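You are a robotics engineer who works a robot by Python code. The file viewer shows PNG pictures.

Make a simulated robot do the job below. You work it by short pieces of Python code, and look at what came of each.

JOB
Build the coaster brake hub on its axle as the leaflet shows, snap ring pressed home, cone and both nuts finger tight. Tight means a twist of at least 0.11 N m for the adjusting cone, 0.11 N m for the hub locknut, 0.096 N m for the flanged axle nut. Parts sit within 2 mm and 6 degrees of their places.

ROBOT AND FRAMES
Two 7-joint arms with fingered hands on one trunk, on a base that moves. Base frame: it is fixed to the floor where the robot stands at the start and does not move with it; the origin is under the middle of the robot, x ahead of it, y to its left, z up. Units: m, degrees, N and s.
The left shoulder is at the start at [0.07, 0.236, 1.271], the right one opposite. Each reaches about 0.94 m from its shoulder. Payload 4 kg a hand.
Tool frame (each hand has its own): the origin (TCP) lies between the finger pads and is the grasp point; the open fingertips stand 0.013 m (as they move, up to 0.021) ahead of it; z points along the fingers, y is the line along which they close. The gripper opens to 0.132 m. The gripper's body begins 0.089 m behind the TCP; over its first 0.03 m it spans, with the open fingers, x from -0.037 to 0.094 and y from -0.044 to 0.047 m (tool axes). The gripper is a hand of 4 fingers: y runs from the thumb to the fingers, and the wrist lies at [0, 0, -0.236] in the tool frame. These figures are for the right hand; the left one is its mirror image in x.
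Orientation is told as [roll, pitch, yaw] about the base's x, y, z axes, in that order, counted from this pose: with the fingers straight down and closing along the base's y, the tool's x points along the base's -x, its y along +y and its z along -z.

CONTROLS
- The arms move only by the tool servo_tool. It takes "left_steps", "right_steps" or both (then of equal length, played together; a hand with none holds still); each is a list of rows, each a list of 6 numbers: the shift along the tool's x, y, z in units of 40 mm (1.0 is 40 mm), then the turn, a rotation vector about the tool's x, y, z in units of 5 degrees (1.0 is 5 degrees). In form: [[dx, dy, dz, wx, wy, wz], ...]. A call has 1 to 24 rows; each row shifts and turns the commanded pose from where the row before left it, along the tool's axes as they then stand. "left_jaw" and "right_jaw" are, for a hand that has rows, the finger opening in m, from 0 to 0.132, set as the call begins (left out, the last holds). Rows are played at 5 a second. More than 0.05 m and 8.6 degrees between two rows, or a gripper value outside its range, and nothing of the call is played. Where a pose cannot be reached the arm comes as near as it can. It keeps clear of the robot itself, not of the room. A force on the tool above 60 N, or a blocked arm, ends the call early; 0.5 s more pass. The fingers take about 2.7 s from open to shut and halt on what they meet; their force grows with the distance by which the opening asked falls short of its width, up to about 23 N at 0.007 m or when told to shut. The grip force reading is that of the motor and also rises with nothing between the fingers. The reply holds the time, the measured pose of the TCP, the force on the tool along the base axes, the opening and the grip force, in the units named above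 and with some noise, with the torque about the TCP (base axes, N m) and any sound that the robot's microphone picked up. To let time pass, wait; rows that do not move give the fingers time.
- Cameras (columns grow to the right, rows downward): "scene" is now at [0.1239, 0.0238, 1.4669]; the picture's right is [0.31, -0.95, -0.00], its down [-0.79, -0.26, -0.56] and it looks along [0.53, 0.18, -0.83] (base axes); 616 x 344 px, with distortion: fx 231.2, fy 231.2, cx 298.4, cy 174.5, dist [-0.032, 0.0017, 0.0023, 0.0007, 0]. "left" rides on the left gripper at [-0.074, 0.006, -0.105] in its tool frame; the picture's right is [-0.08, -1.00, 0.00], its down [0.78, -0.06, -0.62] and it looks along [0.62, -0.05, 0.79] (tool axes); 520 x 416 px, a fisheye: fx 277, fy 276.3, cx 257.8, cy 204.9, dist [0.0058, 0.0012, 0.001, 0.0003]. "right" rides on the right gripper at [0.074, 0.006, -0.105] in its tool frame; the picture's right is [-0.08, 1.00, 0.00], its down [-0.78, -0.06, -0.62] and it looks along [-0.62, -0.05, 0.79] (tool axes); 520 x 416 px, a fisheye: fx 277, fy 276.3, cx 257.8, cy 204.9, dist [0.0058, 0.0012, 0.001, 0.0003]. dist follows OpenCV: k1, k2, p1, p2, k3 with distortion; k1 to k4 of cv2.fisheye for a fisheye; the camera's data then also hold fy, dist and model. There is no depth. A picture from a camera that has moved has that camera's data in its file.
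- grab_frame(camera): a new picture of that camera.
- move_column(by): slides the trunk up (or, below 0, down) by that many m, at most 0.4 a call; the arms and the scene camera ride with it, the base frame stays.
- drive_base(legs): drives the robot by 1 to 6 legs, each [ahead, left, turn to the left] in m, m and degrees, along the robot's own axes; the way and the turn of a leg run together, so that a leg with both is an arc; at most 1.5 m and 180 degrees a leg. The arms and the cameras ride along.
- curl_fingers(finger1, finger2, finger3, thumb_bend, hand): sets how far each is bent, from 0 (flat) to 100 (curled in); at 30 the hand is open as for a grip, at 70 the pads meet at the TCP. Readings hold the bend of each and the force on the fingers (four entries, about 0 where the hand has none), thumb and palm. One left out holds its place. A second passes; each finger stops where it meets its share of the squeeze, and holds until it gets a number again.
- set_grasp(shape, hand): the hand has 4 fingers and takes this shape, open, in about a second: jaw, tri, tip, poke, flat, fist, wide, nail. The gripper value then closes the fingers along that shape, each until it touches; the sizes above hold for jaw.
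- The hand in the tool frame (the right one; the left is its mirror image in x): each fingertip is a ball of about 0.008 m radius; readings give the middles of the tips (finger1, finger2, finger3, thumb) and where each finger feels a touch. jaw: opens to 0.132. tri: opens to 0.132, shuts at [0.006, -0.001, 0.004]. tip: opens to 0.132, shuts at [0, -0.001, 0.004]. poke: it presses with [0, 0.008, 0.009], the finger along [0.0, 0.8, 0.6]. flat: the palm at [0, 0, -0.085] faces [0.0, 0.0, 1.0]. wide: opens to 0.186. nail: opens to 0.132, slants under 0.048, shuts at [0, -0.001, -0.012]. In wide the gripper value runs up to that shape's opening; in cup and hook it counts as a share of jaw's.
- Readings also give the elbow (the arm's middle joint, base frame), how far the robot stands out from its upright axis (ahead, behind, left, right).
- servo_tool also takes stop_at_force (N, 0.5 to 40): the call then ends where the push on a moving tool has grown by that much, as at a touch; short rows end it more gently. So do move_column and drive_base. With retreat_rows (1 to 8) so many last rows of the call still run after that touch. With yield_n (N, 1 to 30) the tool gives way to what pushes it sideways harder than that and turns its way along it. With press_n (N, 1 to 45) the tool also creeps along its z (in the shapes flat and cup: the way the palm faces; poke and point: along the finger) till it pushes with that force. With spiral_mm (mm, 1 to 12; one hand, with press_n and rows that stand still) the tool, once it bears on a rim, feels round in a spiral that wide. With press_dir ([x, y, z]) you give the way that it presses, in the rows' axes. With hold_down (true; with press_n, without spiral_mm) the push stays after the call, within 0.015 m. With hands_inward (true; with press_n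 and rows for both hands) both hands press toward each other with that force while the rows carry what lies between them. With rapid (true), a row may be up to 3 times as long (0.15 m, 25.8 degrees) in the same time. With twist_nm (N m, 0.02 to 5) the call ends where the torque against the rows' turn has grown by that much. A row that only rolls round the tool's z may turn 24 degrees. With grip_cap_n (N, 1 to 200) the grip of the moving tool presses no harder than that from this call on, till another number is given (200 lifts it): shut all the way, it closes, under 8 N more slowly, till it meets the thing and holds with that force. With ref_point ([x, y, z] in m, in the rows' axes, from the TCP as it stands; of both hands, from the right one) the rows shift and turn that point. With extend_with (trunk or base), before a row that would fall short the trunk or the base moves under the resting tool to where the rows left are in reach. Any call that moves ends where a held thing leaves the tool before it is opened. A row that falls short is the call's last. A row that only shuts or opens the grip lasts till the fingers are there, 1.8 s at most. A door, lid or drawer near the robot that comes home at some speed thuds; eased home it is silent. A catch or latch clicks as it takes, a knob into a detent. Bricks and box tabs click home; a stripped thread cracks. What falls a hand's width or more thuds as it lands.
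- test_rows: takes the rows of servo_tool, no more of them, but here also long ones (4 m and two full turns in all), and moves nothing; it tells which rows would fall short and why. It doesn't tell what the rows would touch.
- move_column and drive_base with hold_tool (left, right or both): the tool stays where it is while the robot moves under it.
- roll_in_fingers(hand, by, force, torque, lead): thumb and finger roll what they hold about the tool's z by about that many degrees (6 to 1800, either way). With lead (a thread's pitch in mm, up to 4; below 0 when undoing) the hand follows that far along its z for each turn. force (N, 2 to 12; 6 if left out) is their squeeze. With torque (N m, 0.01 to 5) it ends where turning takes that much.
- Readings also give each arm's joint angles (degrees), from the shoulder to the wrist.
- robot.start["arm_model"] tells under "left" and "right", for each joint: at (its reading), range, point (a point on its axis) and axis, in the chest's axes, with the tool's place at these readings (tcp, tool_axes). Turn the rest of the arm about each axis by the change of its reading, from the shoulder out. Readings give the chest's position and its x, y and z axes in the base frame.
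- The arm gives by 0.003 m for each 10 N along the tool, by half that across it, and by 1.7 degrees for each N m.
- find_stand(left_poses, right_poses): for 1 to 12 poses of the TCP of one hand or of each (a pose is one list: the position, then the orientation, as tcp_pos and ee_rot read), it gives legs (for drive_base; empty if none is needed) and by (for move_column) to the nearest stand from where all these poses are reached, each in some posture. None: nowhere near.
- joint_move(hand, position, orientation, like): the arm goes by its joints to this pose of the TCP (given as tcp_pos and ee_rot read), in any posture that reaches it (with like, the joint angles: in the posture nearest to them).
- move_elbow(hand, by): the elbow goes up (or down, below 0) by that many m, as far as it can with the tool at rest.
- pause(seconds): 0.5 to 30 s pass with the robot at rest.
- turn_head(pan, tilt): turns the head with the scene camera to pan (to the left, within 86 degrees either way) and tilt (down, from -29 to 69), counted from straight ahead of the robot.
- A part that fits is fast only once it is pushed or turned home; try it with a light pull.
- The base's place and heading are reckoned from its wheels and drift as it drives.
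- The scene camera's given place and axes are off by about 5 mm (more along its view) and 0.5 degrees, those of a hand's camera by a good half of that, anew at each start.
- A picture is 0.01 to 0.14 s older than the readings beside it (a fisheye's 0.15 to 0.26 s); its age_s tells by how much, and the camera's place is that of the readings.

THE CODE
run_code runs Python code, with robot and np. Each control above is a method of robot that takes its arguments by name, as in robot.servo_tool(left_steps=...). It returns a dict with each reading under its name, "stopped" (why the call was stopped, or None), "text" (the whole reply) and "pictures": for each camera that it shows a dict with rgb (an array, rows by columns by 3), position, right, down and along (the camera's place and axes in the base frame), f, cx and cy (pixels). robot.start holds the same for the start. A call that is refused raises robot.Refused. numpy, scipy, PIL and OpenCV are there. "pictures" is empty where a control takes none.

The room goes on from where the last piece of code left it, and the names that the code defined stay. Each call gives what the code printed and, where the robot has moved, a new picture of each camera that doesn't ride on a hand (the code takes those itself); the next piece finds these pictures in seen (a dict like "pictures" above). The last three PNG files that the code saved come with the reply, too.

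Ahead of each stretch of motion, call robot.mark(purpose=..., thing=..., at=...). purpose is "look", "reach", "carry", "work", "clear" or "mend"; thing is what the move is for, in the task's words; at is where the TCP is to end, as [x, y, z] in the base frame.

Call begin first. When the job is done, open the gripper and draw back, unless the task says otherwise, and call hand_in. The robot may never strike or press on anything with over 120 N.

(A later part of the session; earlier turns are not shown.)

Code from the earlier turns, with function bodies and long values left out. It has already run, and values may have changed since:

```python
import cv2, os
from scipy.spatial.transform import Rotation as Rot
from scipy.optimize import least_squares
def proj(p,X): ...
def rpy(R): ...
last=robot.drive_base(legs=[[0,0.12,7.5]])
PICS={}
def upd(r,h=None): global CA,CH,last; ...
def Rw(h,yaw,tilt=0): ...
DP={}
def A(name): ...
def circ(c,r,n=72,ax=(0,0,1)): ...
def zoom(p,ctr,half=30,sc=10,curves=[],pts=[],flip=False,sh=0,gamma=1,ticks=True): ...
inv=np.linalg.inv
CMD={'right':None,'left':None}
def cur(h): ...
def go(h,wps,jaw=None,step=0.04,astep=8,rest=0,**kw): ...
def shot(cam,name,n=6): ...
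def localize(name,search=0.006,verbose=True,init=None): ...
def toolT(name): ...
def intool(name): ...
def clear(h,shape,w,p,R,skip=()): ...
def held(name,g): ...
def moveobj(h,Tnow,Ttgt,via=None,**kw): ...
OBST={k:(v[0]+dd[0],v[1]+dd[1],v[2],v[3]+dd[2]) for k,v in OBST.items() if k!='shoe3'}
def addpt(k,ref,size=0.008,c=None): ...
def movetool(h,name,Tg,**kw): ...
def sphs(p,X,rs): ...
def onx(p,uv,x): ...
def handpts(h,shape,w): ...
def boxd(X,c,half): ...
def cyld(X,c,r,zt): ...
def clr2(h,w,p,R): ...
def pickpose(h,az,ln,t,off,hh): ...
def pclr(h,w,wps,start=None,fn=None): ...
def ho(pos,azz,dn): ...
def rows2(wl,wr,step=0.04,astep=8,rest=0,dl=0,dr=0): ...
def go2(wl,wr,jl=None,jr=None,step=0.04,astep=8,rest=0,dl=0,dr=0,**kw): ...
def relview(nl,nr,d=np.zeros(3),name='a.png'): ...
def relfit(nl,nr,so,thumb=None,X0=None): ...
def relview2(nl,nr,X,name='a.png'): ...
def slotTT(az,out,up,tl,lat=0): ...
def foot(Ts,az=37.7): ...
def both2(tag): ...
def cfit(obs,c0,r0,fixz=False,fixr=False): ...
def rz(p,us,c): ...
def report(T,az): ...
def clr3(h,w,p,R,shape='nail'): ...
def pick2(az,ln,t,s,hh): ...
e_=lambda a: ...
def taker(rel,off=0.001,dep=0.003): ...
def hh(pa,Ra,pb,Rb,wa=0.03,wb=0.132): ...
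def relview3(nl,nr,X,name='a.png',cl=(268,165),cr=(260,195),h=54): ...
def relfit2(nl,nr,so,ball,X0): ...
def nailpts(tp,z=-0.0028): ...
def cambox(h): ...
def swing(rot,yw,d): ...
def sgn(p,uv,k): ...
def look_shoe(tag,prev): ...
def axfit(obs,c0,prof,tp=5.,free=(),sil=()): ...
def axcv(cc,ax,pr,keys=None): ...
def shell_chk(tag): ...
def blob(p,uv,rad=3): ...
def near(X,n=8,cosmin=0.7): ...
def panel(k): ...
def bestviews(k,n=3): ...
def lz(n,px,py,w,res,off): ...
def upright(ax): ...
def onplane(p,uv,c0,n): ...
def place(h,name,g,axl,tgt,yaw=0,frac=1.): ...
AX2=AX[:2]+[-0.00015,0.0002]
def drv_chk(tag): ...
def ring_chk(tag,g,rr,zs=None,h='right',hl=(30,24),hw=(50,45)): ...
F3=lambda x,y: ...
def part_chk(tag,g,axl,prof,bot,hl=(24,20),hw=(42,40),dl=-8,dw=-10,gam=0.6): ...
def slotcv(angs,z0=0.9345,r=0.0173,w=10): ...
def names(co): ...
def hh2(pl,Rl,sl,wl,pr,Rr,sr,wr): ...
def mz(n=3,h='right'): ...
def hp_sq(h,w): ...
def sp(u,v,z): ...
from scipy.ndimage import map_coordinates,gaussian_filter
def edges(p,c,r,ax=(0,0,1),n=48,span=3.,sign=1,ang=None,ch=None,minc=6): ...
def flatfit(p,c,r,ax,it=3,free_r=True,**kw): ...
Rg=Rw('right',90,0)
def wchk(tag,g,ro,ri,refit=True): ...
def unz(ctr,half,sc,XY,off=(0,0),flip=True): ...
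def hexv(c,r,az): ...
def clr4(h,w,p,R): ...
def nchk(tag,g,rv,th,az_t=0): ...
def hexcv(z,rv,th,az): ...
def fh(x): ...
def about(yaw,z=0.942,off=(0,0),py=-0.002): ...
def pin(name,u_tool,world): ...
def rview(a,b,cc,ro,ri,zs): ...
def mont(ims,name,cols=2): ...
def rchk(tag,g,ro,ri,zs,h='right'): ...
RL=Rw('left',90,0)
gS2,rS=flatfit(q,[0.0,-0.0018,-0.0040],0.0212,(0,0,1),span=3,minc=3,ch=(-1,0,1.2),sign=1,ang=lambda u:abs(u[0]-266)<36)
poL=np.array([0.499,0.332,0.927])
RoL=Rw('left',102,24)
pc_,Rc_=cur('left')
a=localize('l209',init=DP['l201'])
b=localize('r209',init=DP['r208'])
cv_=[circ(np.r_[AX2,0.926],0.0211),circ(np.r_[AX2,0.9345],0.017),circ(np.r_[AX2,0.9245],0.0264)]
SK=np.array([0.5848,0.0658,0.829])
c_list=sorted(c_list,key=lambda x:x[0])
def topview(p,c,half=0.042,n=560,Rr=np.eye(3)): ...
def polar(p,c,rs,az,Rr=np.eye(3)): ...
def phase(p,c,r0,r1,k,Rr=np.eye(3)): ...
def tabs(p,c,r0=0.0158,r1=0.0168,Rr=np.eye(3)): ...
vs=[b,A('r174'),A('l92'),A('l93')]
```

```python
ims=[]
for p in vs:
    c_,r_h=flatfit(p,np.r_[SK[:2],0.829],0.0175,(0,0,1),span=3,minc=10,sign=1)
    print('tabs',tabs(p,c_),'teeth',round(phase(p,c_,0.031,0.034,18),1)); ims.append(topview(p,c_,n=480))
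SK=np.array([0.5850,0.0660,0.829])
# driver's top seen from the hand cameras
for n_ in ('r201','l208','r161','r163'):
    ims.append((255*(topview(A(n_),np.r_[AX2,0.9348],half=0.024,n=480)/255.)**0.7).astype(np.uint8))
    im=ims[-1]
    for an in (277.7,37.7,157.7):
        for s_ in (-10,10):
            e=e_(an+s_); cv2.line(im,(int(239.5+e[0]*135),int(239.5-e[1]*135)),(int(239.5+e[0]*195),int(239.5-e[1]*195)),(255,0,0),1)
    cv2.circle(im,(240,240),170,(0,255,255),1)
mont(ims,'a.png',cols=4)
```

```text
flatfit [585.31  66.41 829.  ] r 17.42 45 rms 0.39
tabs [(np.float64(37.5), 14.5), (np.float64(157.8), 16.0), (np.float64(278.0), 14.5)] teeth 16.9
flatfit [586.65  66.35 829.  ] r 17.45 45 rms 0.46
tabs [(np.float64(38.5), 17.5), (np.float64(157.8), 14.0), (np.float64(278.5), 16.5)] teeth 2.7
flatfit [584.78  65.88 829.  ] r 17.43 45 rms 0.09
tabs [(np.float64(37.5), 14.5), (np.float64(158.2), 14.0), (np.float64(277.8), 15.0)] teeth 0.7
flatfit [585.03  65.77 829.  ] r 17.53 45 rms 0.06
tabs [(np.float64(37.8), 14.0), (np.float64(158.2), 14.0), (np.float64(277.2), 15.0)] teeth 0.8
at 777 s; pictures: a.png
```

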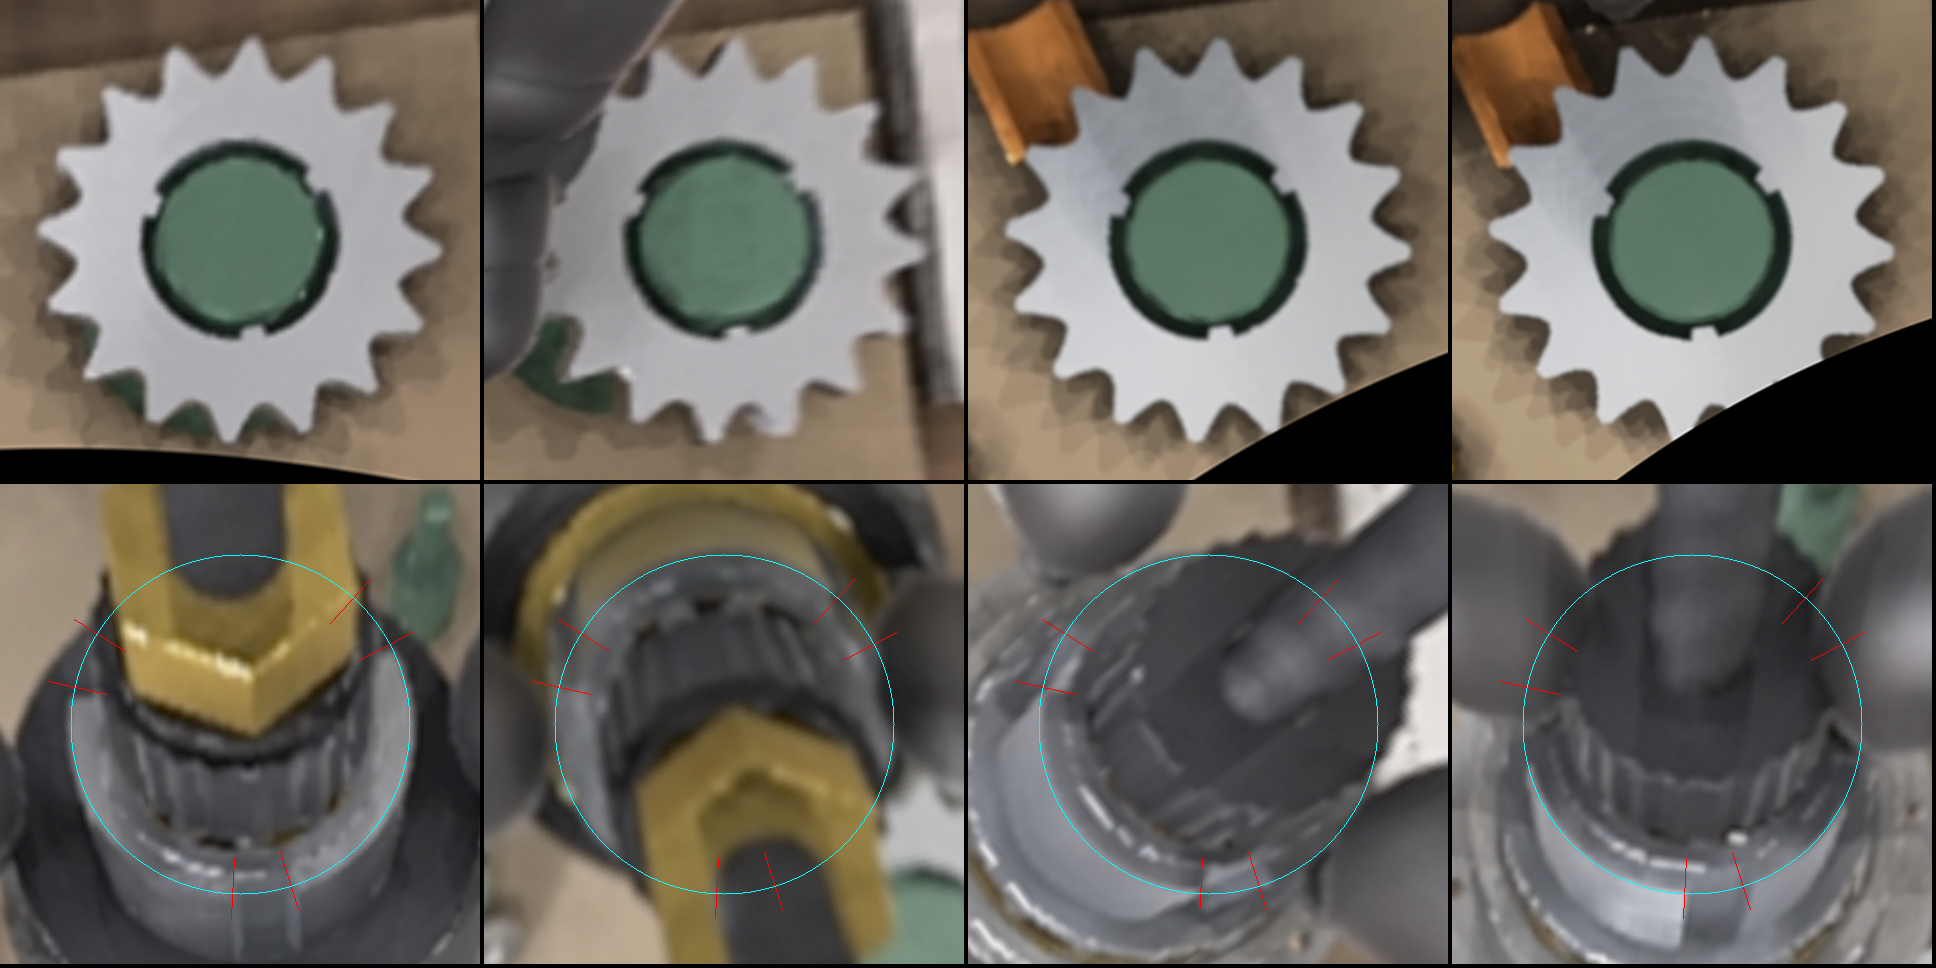

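```python
ims=[]
for n_ in ('r145','r144','r174','r124'):
    p=A(n_); ims.append(zoom(p,proj(p,SK),(62,36),7,[circ(SK,0.0353),circ(SK-[0,0,0.003],0.0353),circ(SK-[0,0,0.006],0.0245)],flip=True,sh=.5,ticks=False))
mont(ims,'a.png')
```

```text
at 777 s; pictures: a.png
```

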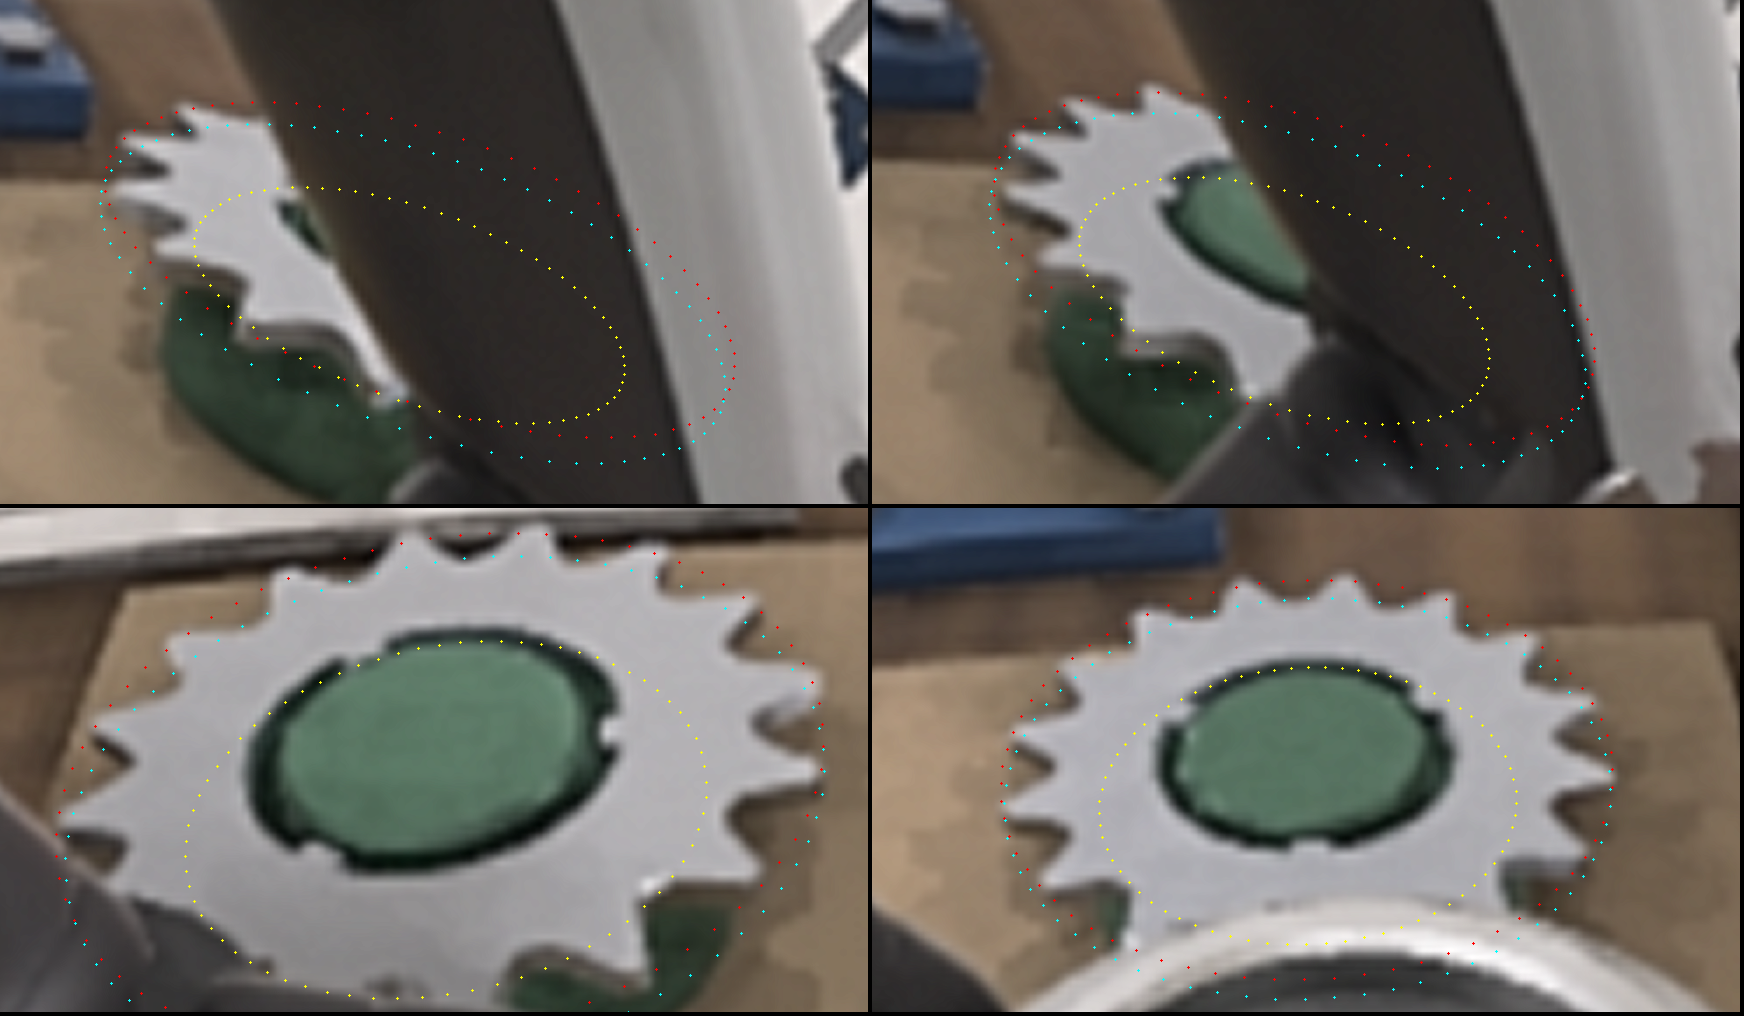

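```python
GJ=np.array([0,-0.001,0.0047]); pSK=np.r_[SK[:2],0.828]-Rg@GJ
for k_ in ('shell','nut'): OBST.pop(k_,None)
print(clear('right','jaw',0.086,pSK,Rg,skip=('sprocket',)))
robot.mark(purpose='reach',thing='sprocket',at=[float(v) for v in pSK])
r=upd(robot.set_grasp(shape='jaw',hand='right'),'right')
go('right',[(pSK+[-0.012,0.002,0.05],Rw('right',90,4),0.025),(pSK+[0,0,0.019],Rg,0.014)],jaw=0.086,rest=2)
a,b=both2('210'); print(last['right_fingertips'])
c_,r_h=flatfit(b,SK,0.0175,(0,0,1),span=3,minc=10,sign=1); Tt=toolT('r210'); print('in tool',(inv(Tt)@np.r_[c_,1])[:3].round(4),rpy(Tt[:3,:3]).round(2),tabs(b,c_),phase(b,c_,0.031,0.034,16))
mont([zoom(b,(258,190),(170,110),5,[circ(c_,r_h)],flip=True,sh=.3)],'a.png')
```

```text
(-0.001, 'fnut')
t=777.6 right pos=[0.5352, 0.0754, 0.9266] rot=[-0.2, -23.9, 97.8] F=[0.0, -0.7, 0.8] M=[0.02, -0.02, 0.0] open=0.127 grip=0.0 ff=[0.0, 0.1, 0.0, 0.1, 0.1, 0.0] 
t=779.7 right pos=[0.5833, 0.0674, 0.8505] rot=[-0.2, -0.2, 97.9] F=[0.2, 0.4, -0.6] M=[0.0, 0.01, 0.0] open=0.0852 grip=0.0 ff=[0.0, 0.0, 0.1, 0.1, 0.0, 0.0] || right joints allow a turn about the tool's z of: [210.0, -160.0]
   read-cmd [-0.7  1.5 -1.2  0.2 -0.2  0.2]
l210 30 [ 0.9  -0.52 -0.61 -0.08 -0.02 -0.07] +- [0.17 0.13 0.17 0.03 0.04 0.04] med 0.17
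r210 8 [-0.46  1.21 -0.05 -0.09 -0.17  0.17] +- [0.2  0.11 0.16 0.07 0.07 0.09] med 0.20
[[0.0233, 0.0511, 0.0055], [-0.0002, 0.0508, 0.0054], [-0.0229, 0.0514, 0.005], [-0.0004, -0.0523, 0.0037]]
flatfit [584.96  66.49 829.  ] r 17.52 44 rms 0.07
in tool [ 0.0014 -0.0014  0.0222] [-0.26  0.05 97.95] [(np.float64(37.8), 14.0), (np.float64(158.0), 14.5), (np.float64(278.0), 12.5)] 19.062925376645676
at 780 s; pictures: scene, a.png
```

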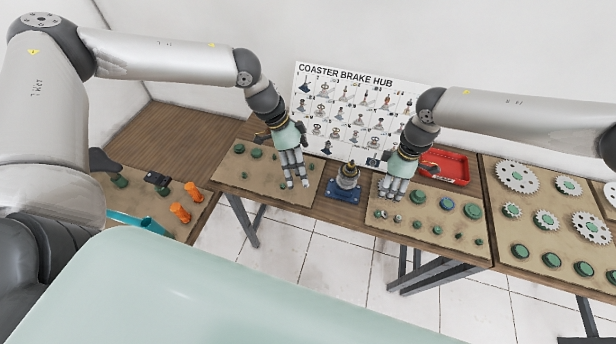

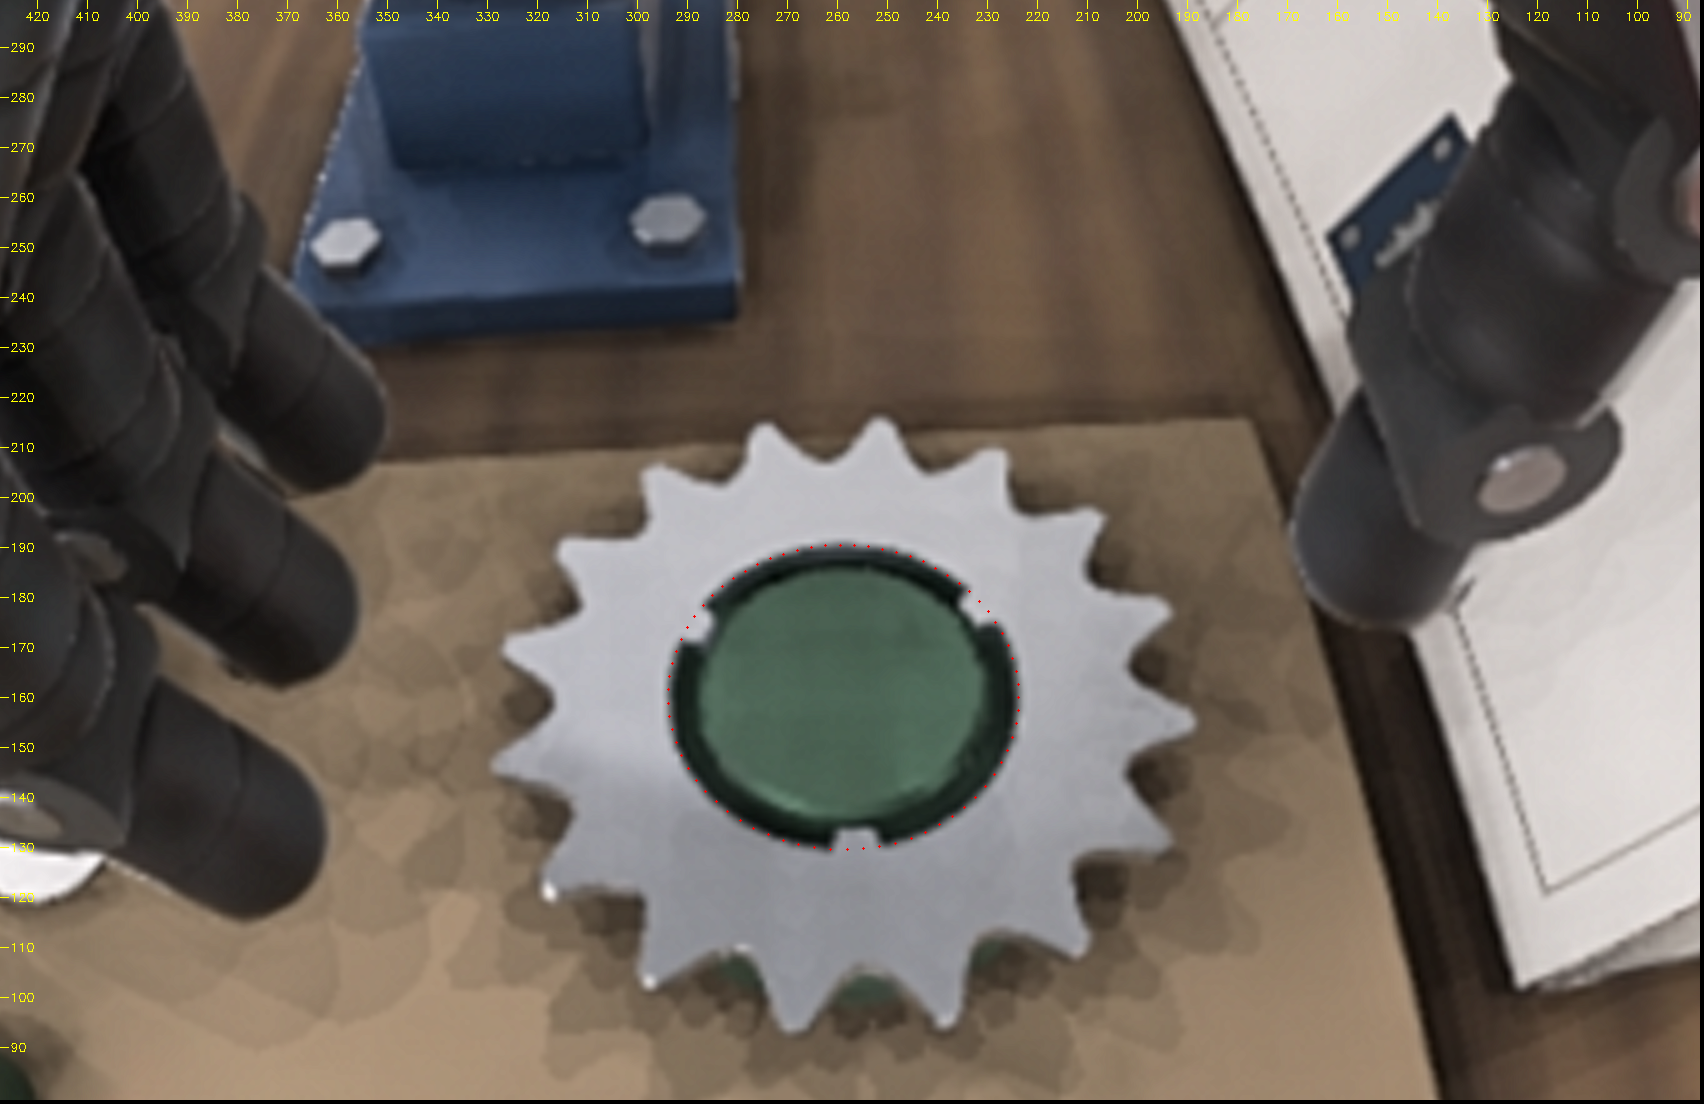

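```python
pc_,Rc_=cur('right'); d_=Rc_@np.array([0.0010,-0.0009,0])
r=go('right',[(pc_+d_+[0,0,-0.008],Rc_,0.005),(pc_+d_+[0,0,-0.0186],Rc_,0.004)],rest=2,stop_at_force=2.5)
a,b=both2('211'); print(last['right_fingertips'])
c_,r_h=flatfit(b,SK,0.0175,(0,0,1),span=3,minc=10,sign=1); Tt=toolT('r211'); print('in tool',(inv(Tt)@np.r_[c_,1])[:3].round(4),rpy(Tt[:3,:3]).round(2))
q=intool('r211')
for zt in (0.0025,0.0035,0.0045): flatfit(q,[0,-0.001,zt],0.0175,(0,0,1),span=4,minc=10,sign=1)
tips=[circ(held('r211',t_),0.008,24,ax=(0,1,0)) for t_ in last['right_fingertips']]
mont([zoom(b,(258,185),(140,85),6,[circ(c_,r_h)],flip=True,sh=.3),zoom(a,proj(a,SK),(50,24),16,[np.concatenate(tips),circ(SK,0.0353)],flip=True,sh=.6)],'a.png',cols=1)
```

```text
t=781.8 right pos=[0.5845, 0.0664, 0.8338] rot=[-0.2, -0.2, 97.9] F=[-0.4, 0.4, 0.9] M=[-0.02, 0.01, -0.01] open=0.0861 grip=0.0 ff=[0.0, 0.0, 0.0, 0.0, 0.0, 0.1] || right joints allow a turn about the tool's z of: [210.0, -160.0]
   read-cmd [-0.5  1.4  0.7  0.2 -0.2  0.2]
l211 32 [ 1.05 -0.35 -0.57 -0.08  0.03 -0.07] +- [0.16 0.13 0.16 0.03 0.04 0.04] med 0.19
r211 9 [ 0.1   2.08 -1.52  0.07 -0.13  0.32] +- [0.16 0.11 0.15 0.07 0.06 0.07] med 0.18
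[[0.0231, 0.0522, 0.0048], [0.0002, 0.0509, 0.0044], [-0.0228, 0.0516, 0.0051], [0.0, -0.0537, 0.0045]]
flatfit [585.12  66.62 829.  ] r 17.58 45 rms 0.12
in tool [0.0009 0.0001 0.0028] [-0.25 -0.13 98.1 ]
flatfit [1.14 0.09 2.5 ] r 17.51 43 rms 0.14
flatfit [0.46 0.06 3.5 ] r 17.69 43 rms 0.14
flatfit [-0.21  0.03  4.5 ] r 17.86 43 rms 0.14
at 782 s; pictures: scene, a.png
```

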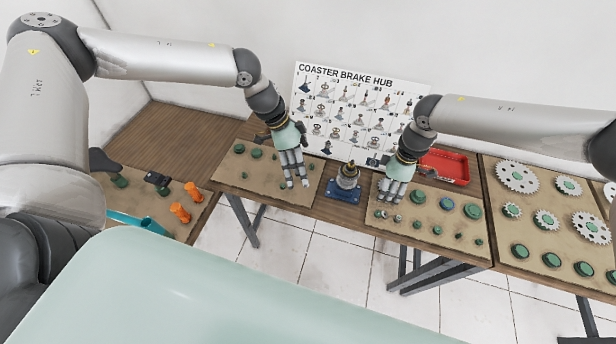

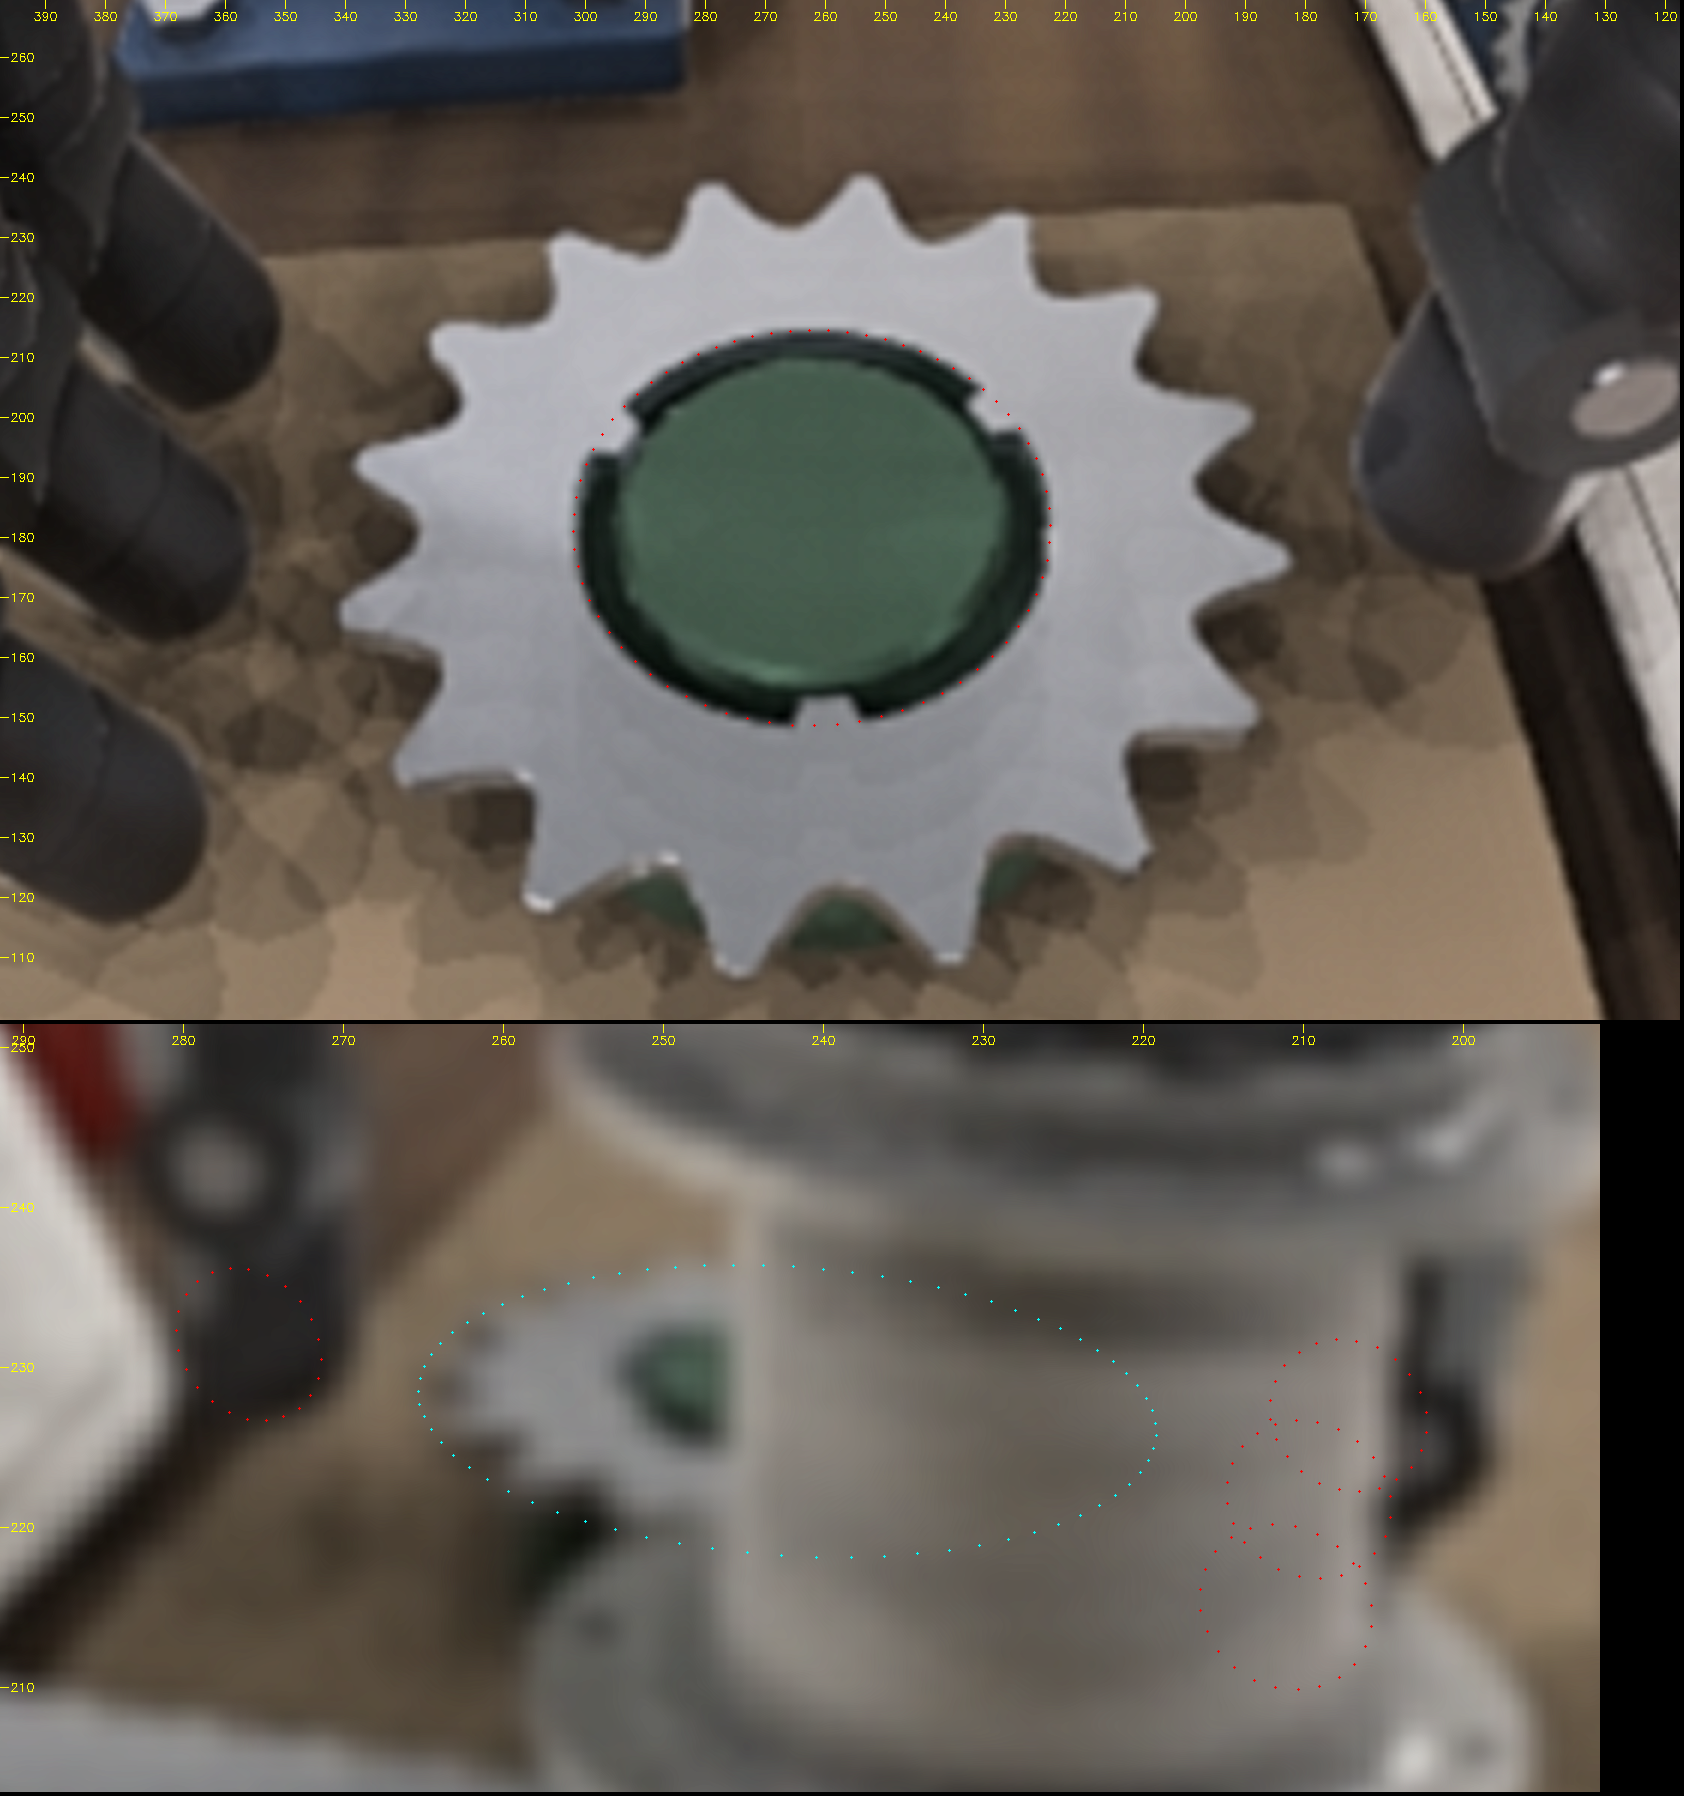

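```python
pc_,Rc_=cur('right'); r=go('right',[(pc_+Rc_@np.array([0.0008,0.0002,0]),Rc_,0.003)],rest=6,jaw=0.0,grip_cap_n=10)
shot('right','r212'); print(last['right_fingertips'])
ff=r['right_finger forces']
ok=0.04<r['right_opening']<0.072 and sum(ff[:3])>4 and ff[4]>4
if ok:
    robot.mark(purpose='carry',thing='sprocket',at=[0.521,0.193,0.932])
    pc_,Rc_=cur('right'); r=go('right',[(pc_+[0,0,0.008],Rc_,0.002),(pc_+[0,0,0.022],Rc_,0.007)],rest=1)
    shot('right','r213'); print(last['right_fingertips'])
mont([zoom(PICS[n_],(260,180),(125,75),6,flip=True,sh=.3,gamma=.9) for n_ in ('r212','r213') if n_ in PICS],'a.png',cols=1)
```

```text
t=784.5 right pos=[0.5841, 0.0644, 0.8325] rot=[-0.2, -0.2, 97.9] F=[-1.4, -0.4, -0.3] M=[-0.01, 0.01, 0.01] open=0.0581 grip=10.2 ff=[3.4, 3.4, 4.0, 0.0, 9.7, 0.1] || right joints allow a turn about the tool's z of: [210.0, -160.0]
   read-cmd [-0.8  0.2 -0.6  0.2 -0.2  0.2]
[[0.0226, 0.0309, 0.005], [0.0002, 0.0382, 0.0049], [-0.0228, 0.0298, 0.0053], [0.0002, -0.0443, 0.0027]]
t=786.1 right pos=[0.5844, 0.0664, 0.8555] rot=[-0.2, -0.2, 97.9] F=[-0.4, -0.5, -0.3] M=[-0.03, -0.02, 0.02] open=0.0581 grip=10.6 ff=[3.4, 3.6, 3.8, 0.1, 10.1, 0.1] || right joints allow a turn about the tool's z of: [210.0, -160.0]
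   read-cmd [-0.5  2.2  0.4  0.2 -0.2  0.2]
[[0.0226, 0.0309, 0.005], [0.0003, 0.0377, 0.0053], [-0.0232, 0.0299, 0.0065], [0.0002, -0.0443, 0.0027]]
at 786 s; pictures: scene, a.png
```

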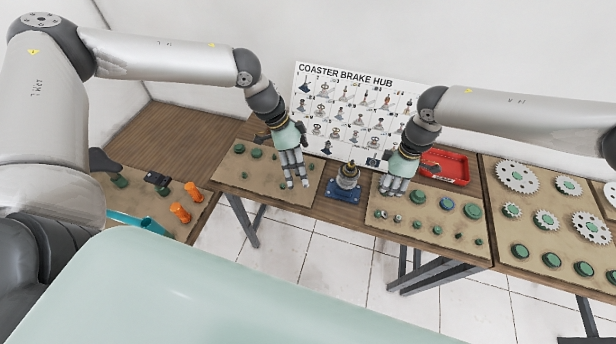

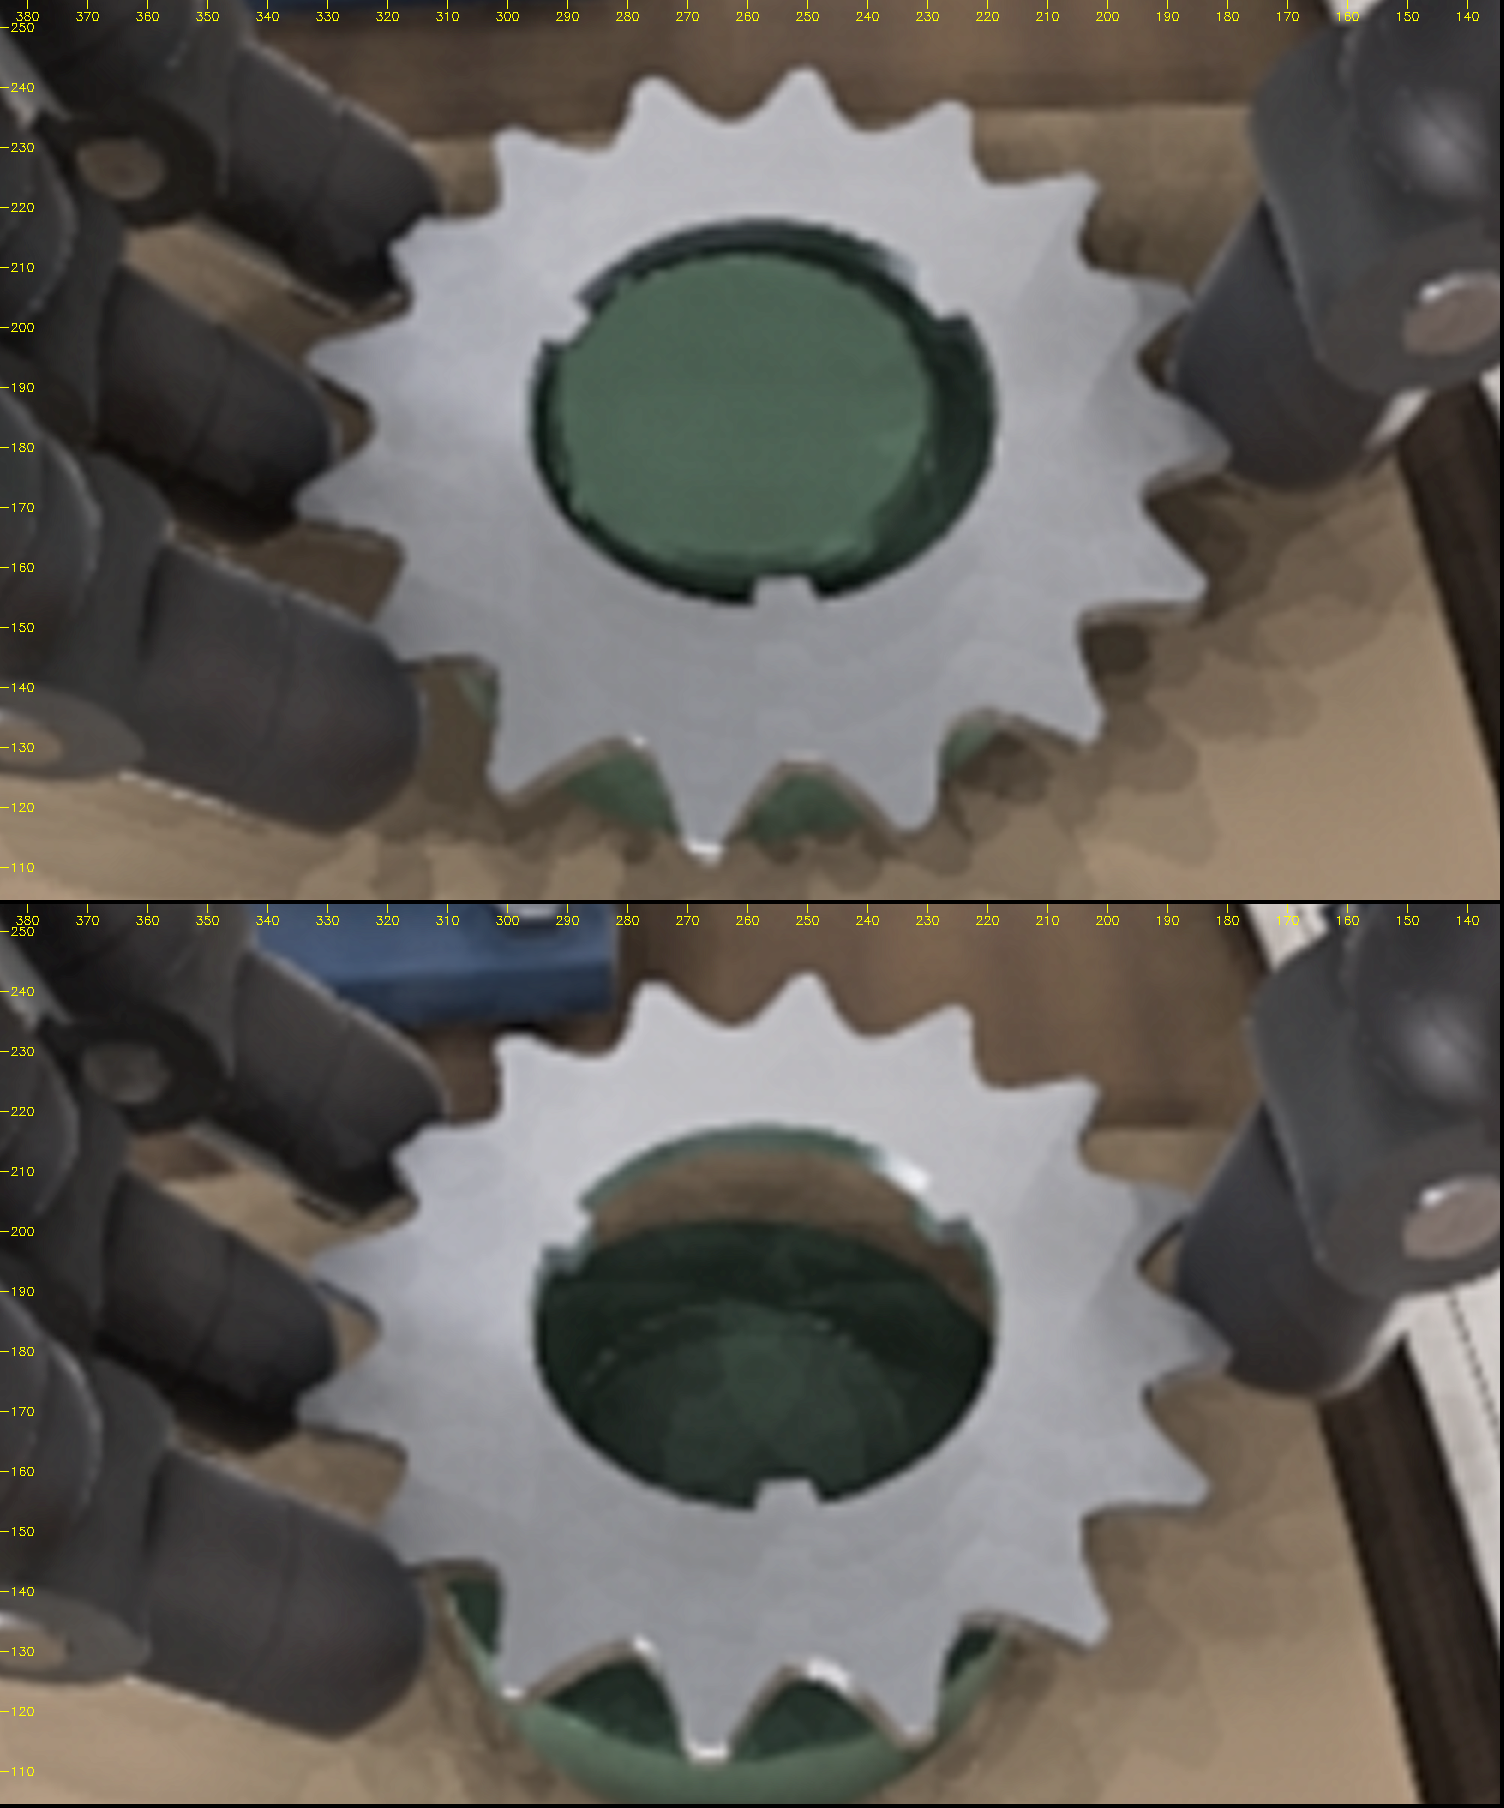

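```python
def skmask(p):
    im=p['rgb'].astype(float); bl=im[...,2]; s=np.clip((bl-95)/35,0,1)*np.clip((bl-im[...,0]+22)/14,0,1); return gaussian_filter(s,0.6)
q0=intool('r211'); c00,_=flatfit(q0,[0,-0.001,0.0025],0.0175,(0,0,1),span=4,minc=10,sign=1)
g_=np.arange(-0.039,0.0391,0.0004); U_,V_=np.meshgrid(g_,g_); rr_=np.hypot(U_,V_); sel=((rr_>0.0138)&(rr_<0.0195))|((rr_>0.027)&(rr_<0.038))
Pm=np.c_[U_[sel],V_[sel],0*U_[sel]]
def samp(p,M,X_): uv=proj(p,X_); return map_coordinates(M,[uv[:,1],uv[:,0]],order=1,mode='nearest')
ref=samp(q0,skmask(q0),Pm+c00)
def skfit(p,c,R_=np.eye(3),keep=None):
    M=skmask(p); k=np.ones(len(Pm),bool) if keep is None else keep
    def fn(x): return (samp(p,M,Pm[k]@(Rot.from_rotvec(np.radians(x[3:])).as_matrix()@R_).T+c+x[:3]/1000)-ref[k])
    s=least_squares(fn,np.zeros(6),loss='soft_l1',f_scale=0.2,diff_step=None,x_scale=1,jac='3-point')
    print('skfit',((c+s.x[:3]/1000)*1000).round(2),'rot',s.x[3:].round(2),'rms',s.fun.std().round(3)); return c+s.x[:3]/1000,Rot.from_rotvec(np.radians(s.x[3:])).as_matrix()@R_
skfit(intool('r210'),np.array([0.0014,-0.0014,0.022]))
q=intool('r213'); gSK,RSK=skfit(q,np.array([-0.0005,-0.0018,0.002])); skfit(intool('r212'),np.array([-0.0005,-0.0018,0.002]))
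# tab angle in the reference picture's tool frame
print(tabs(q0,c00), tabs(q,gSK,Rr=RSK))
edge=Pm[abs(ref-0.5)<0.25]
mont([zoom(q,(260,180),(100,75),9,[edge@RSK.T+gSK],flip=True,sh=.3)],'a.png')
```

```text
flatfit [1.14 0.09 2.5 ] r 17.51 43 rms 0.14
skfit [ 1.73 -1.34 21.5 ] rot [ 0.18  0.05 -0.  ] rms 0.049
skfit [-1.78 -2.49  3.9 ] rot [ 0.4  -0.21 -1.05] rms 0.136
skfit [-1.76 -2.31  3.73] rot [ 0.25 -0.5  -0.99] rms 0.128
[(np.float64(119.8), 14.0), (np.float64(240.2), 14.0), (np.float64(0.2), 12.0)] [(np.float64(120.2), 16.0), (np.float64(231.8), 33.0), (np.float64(0.0), 12.5)]
at 786 s; pictures: a.png
```

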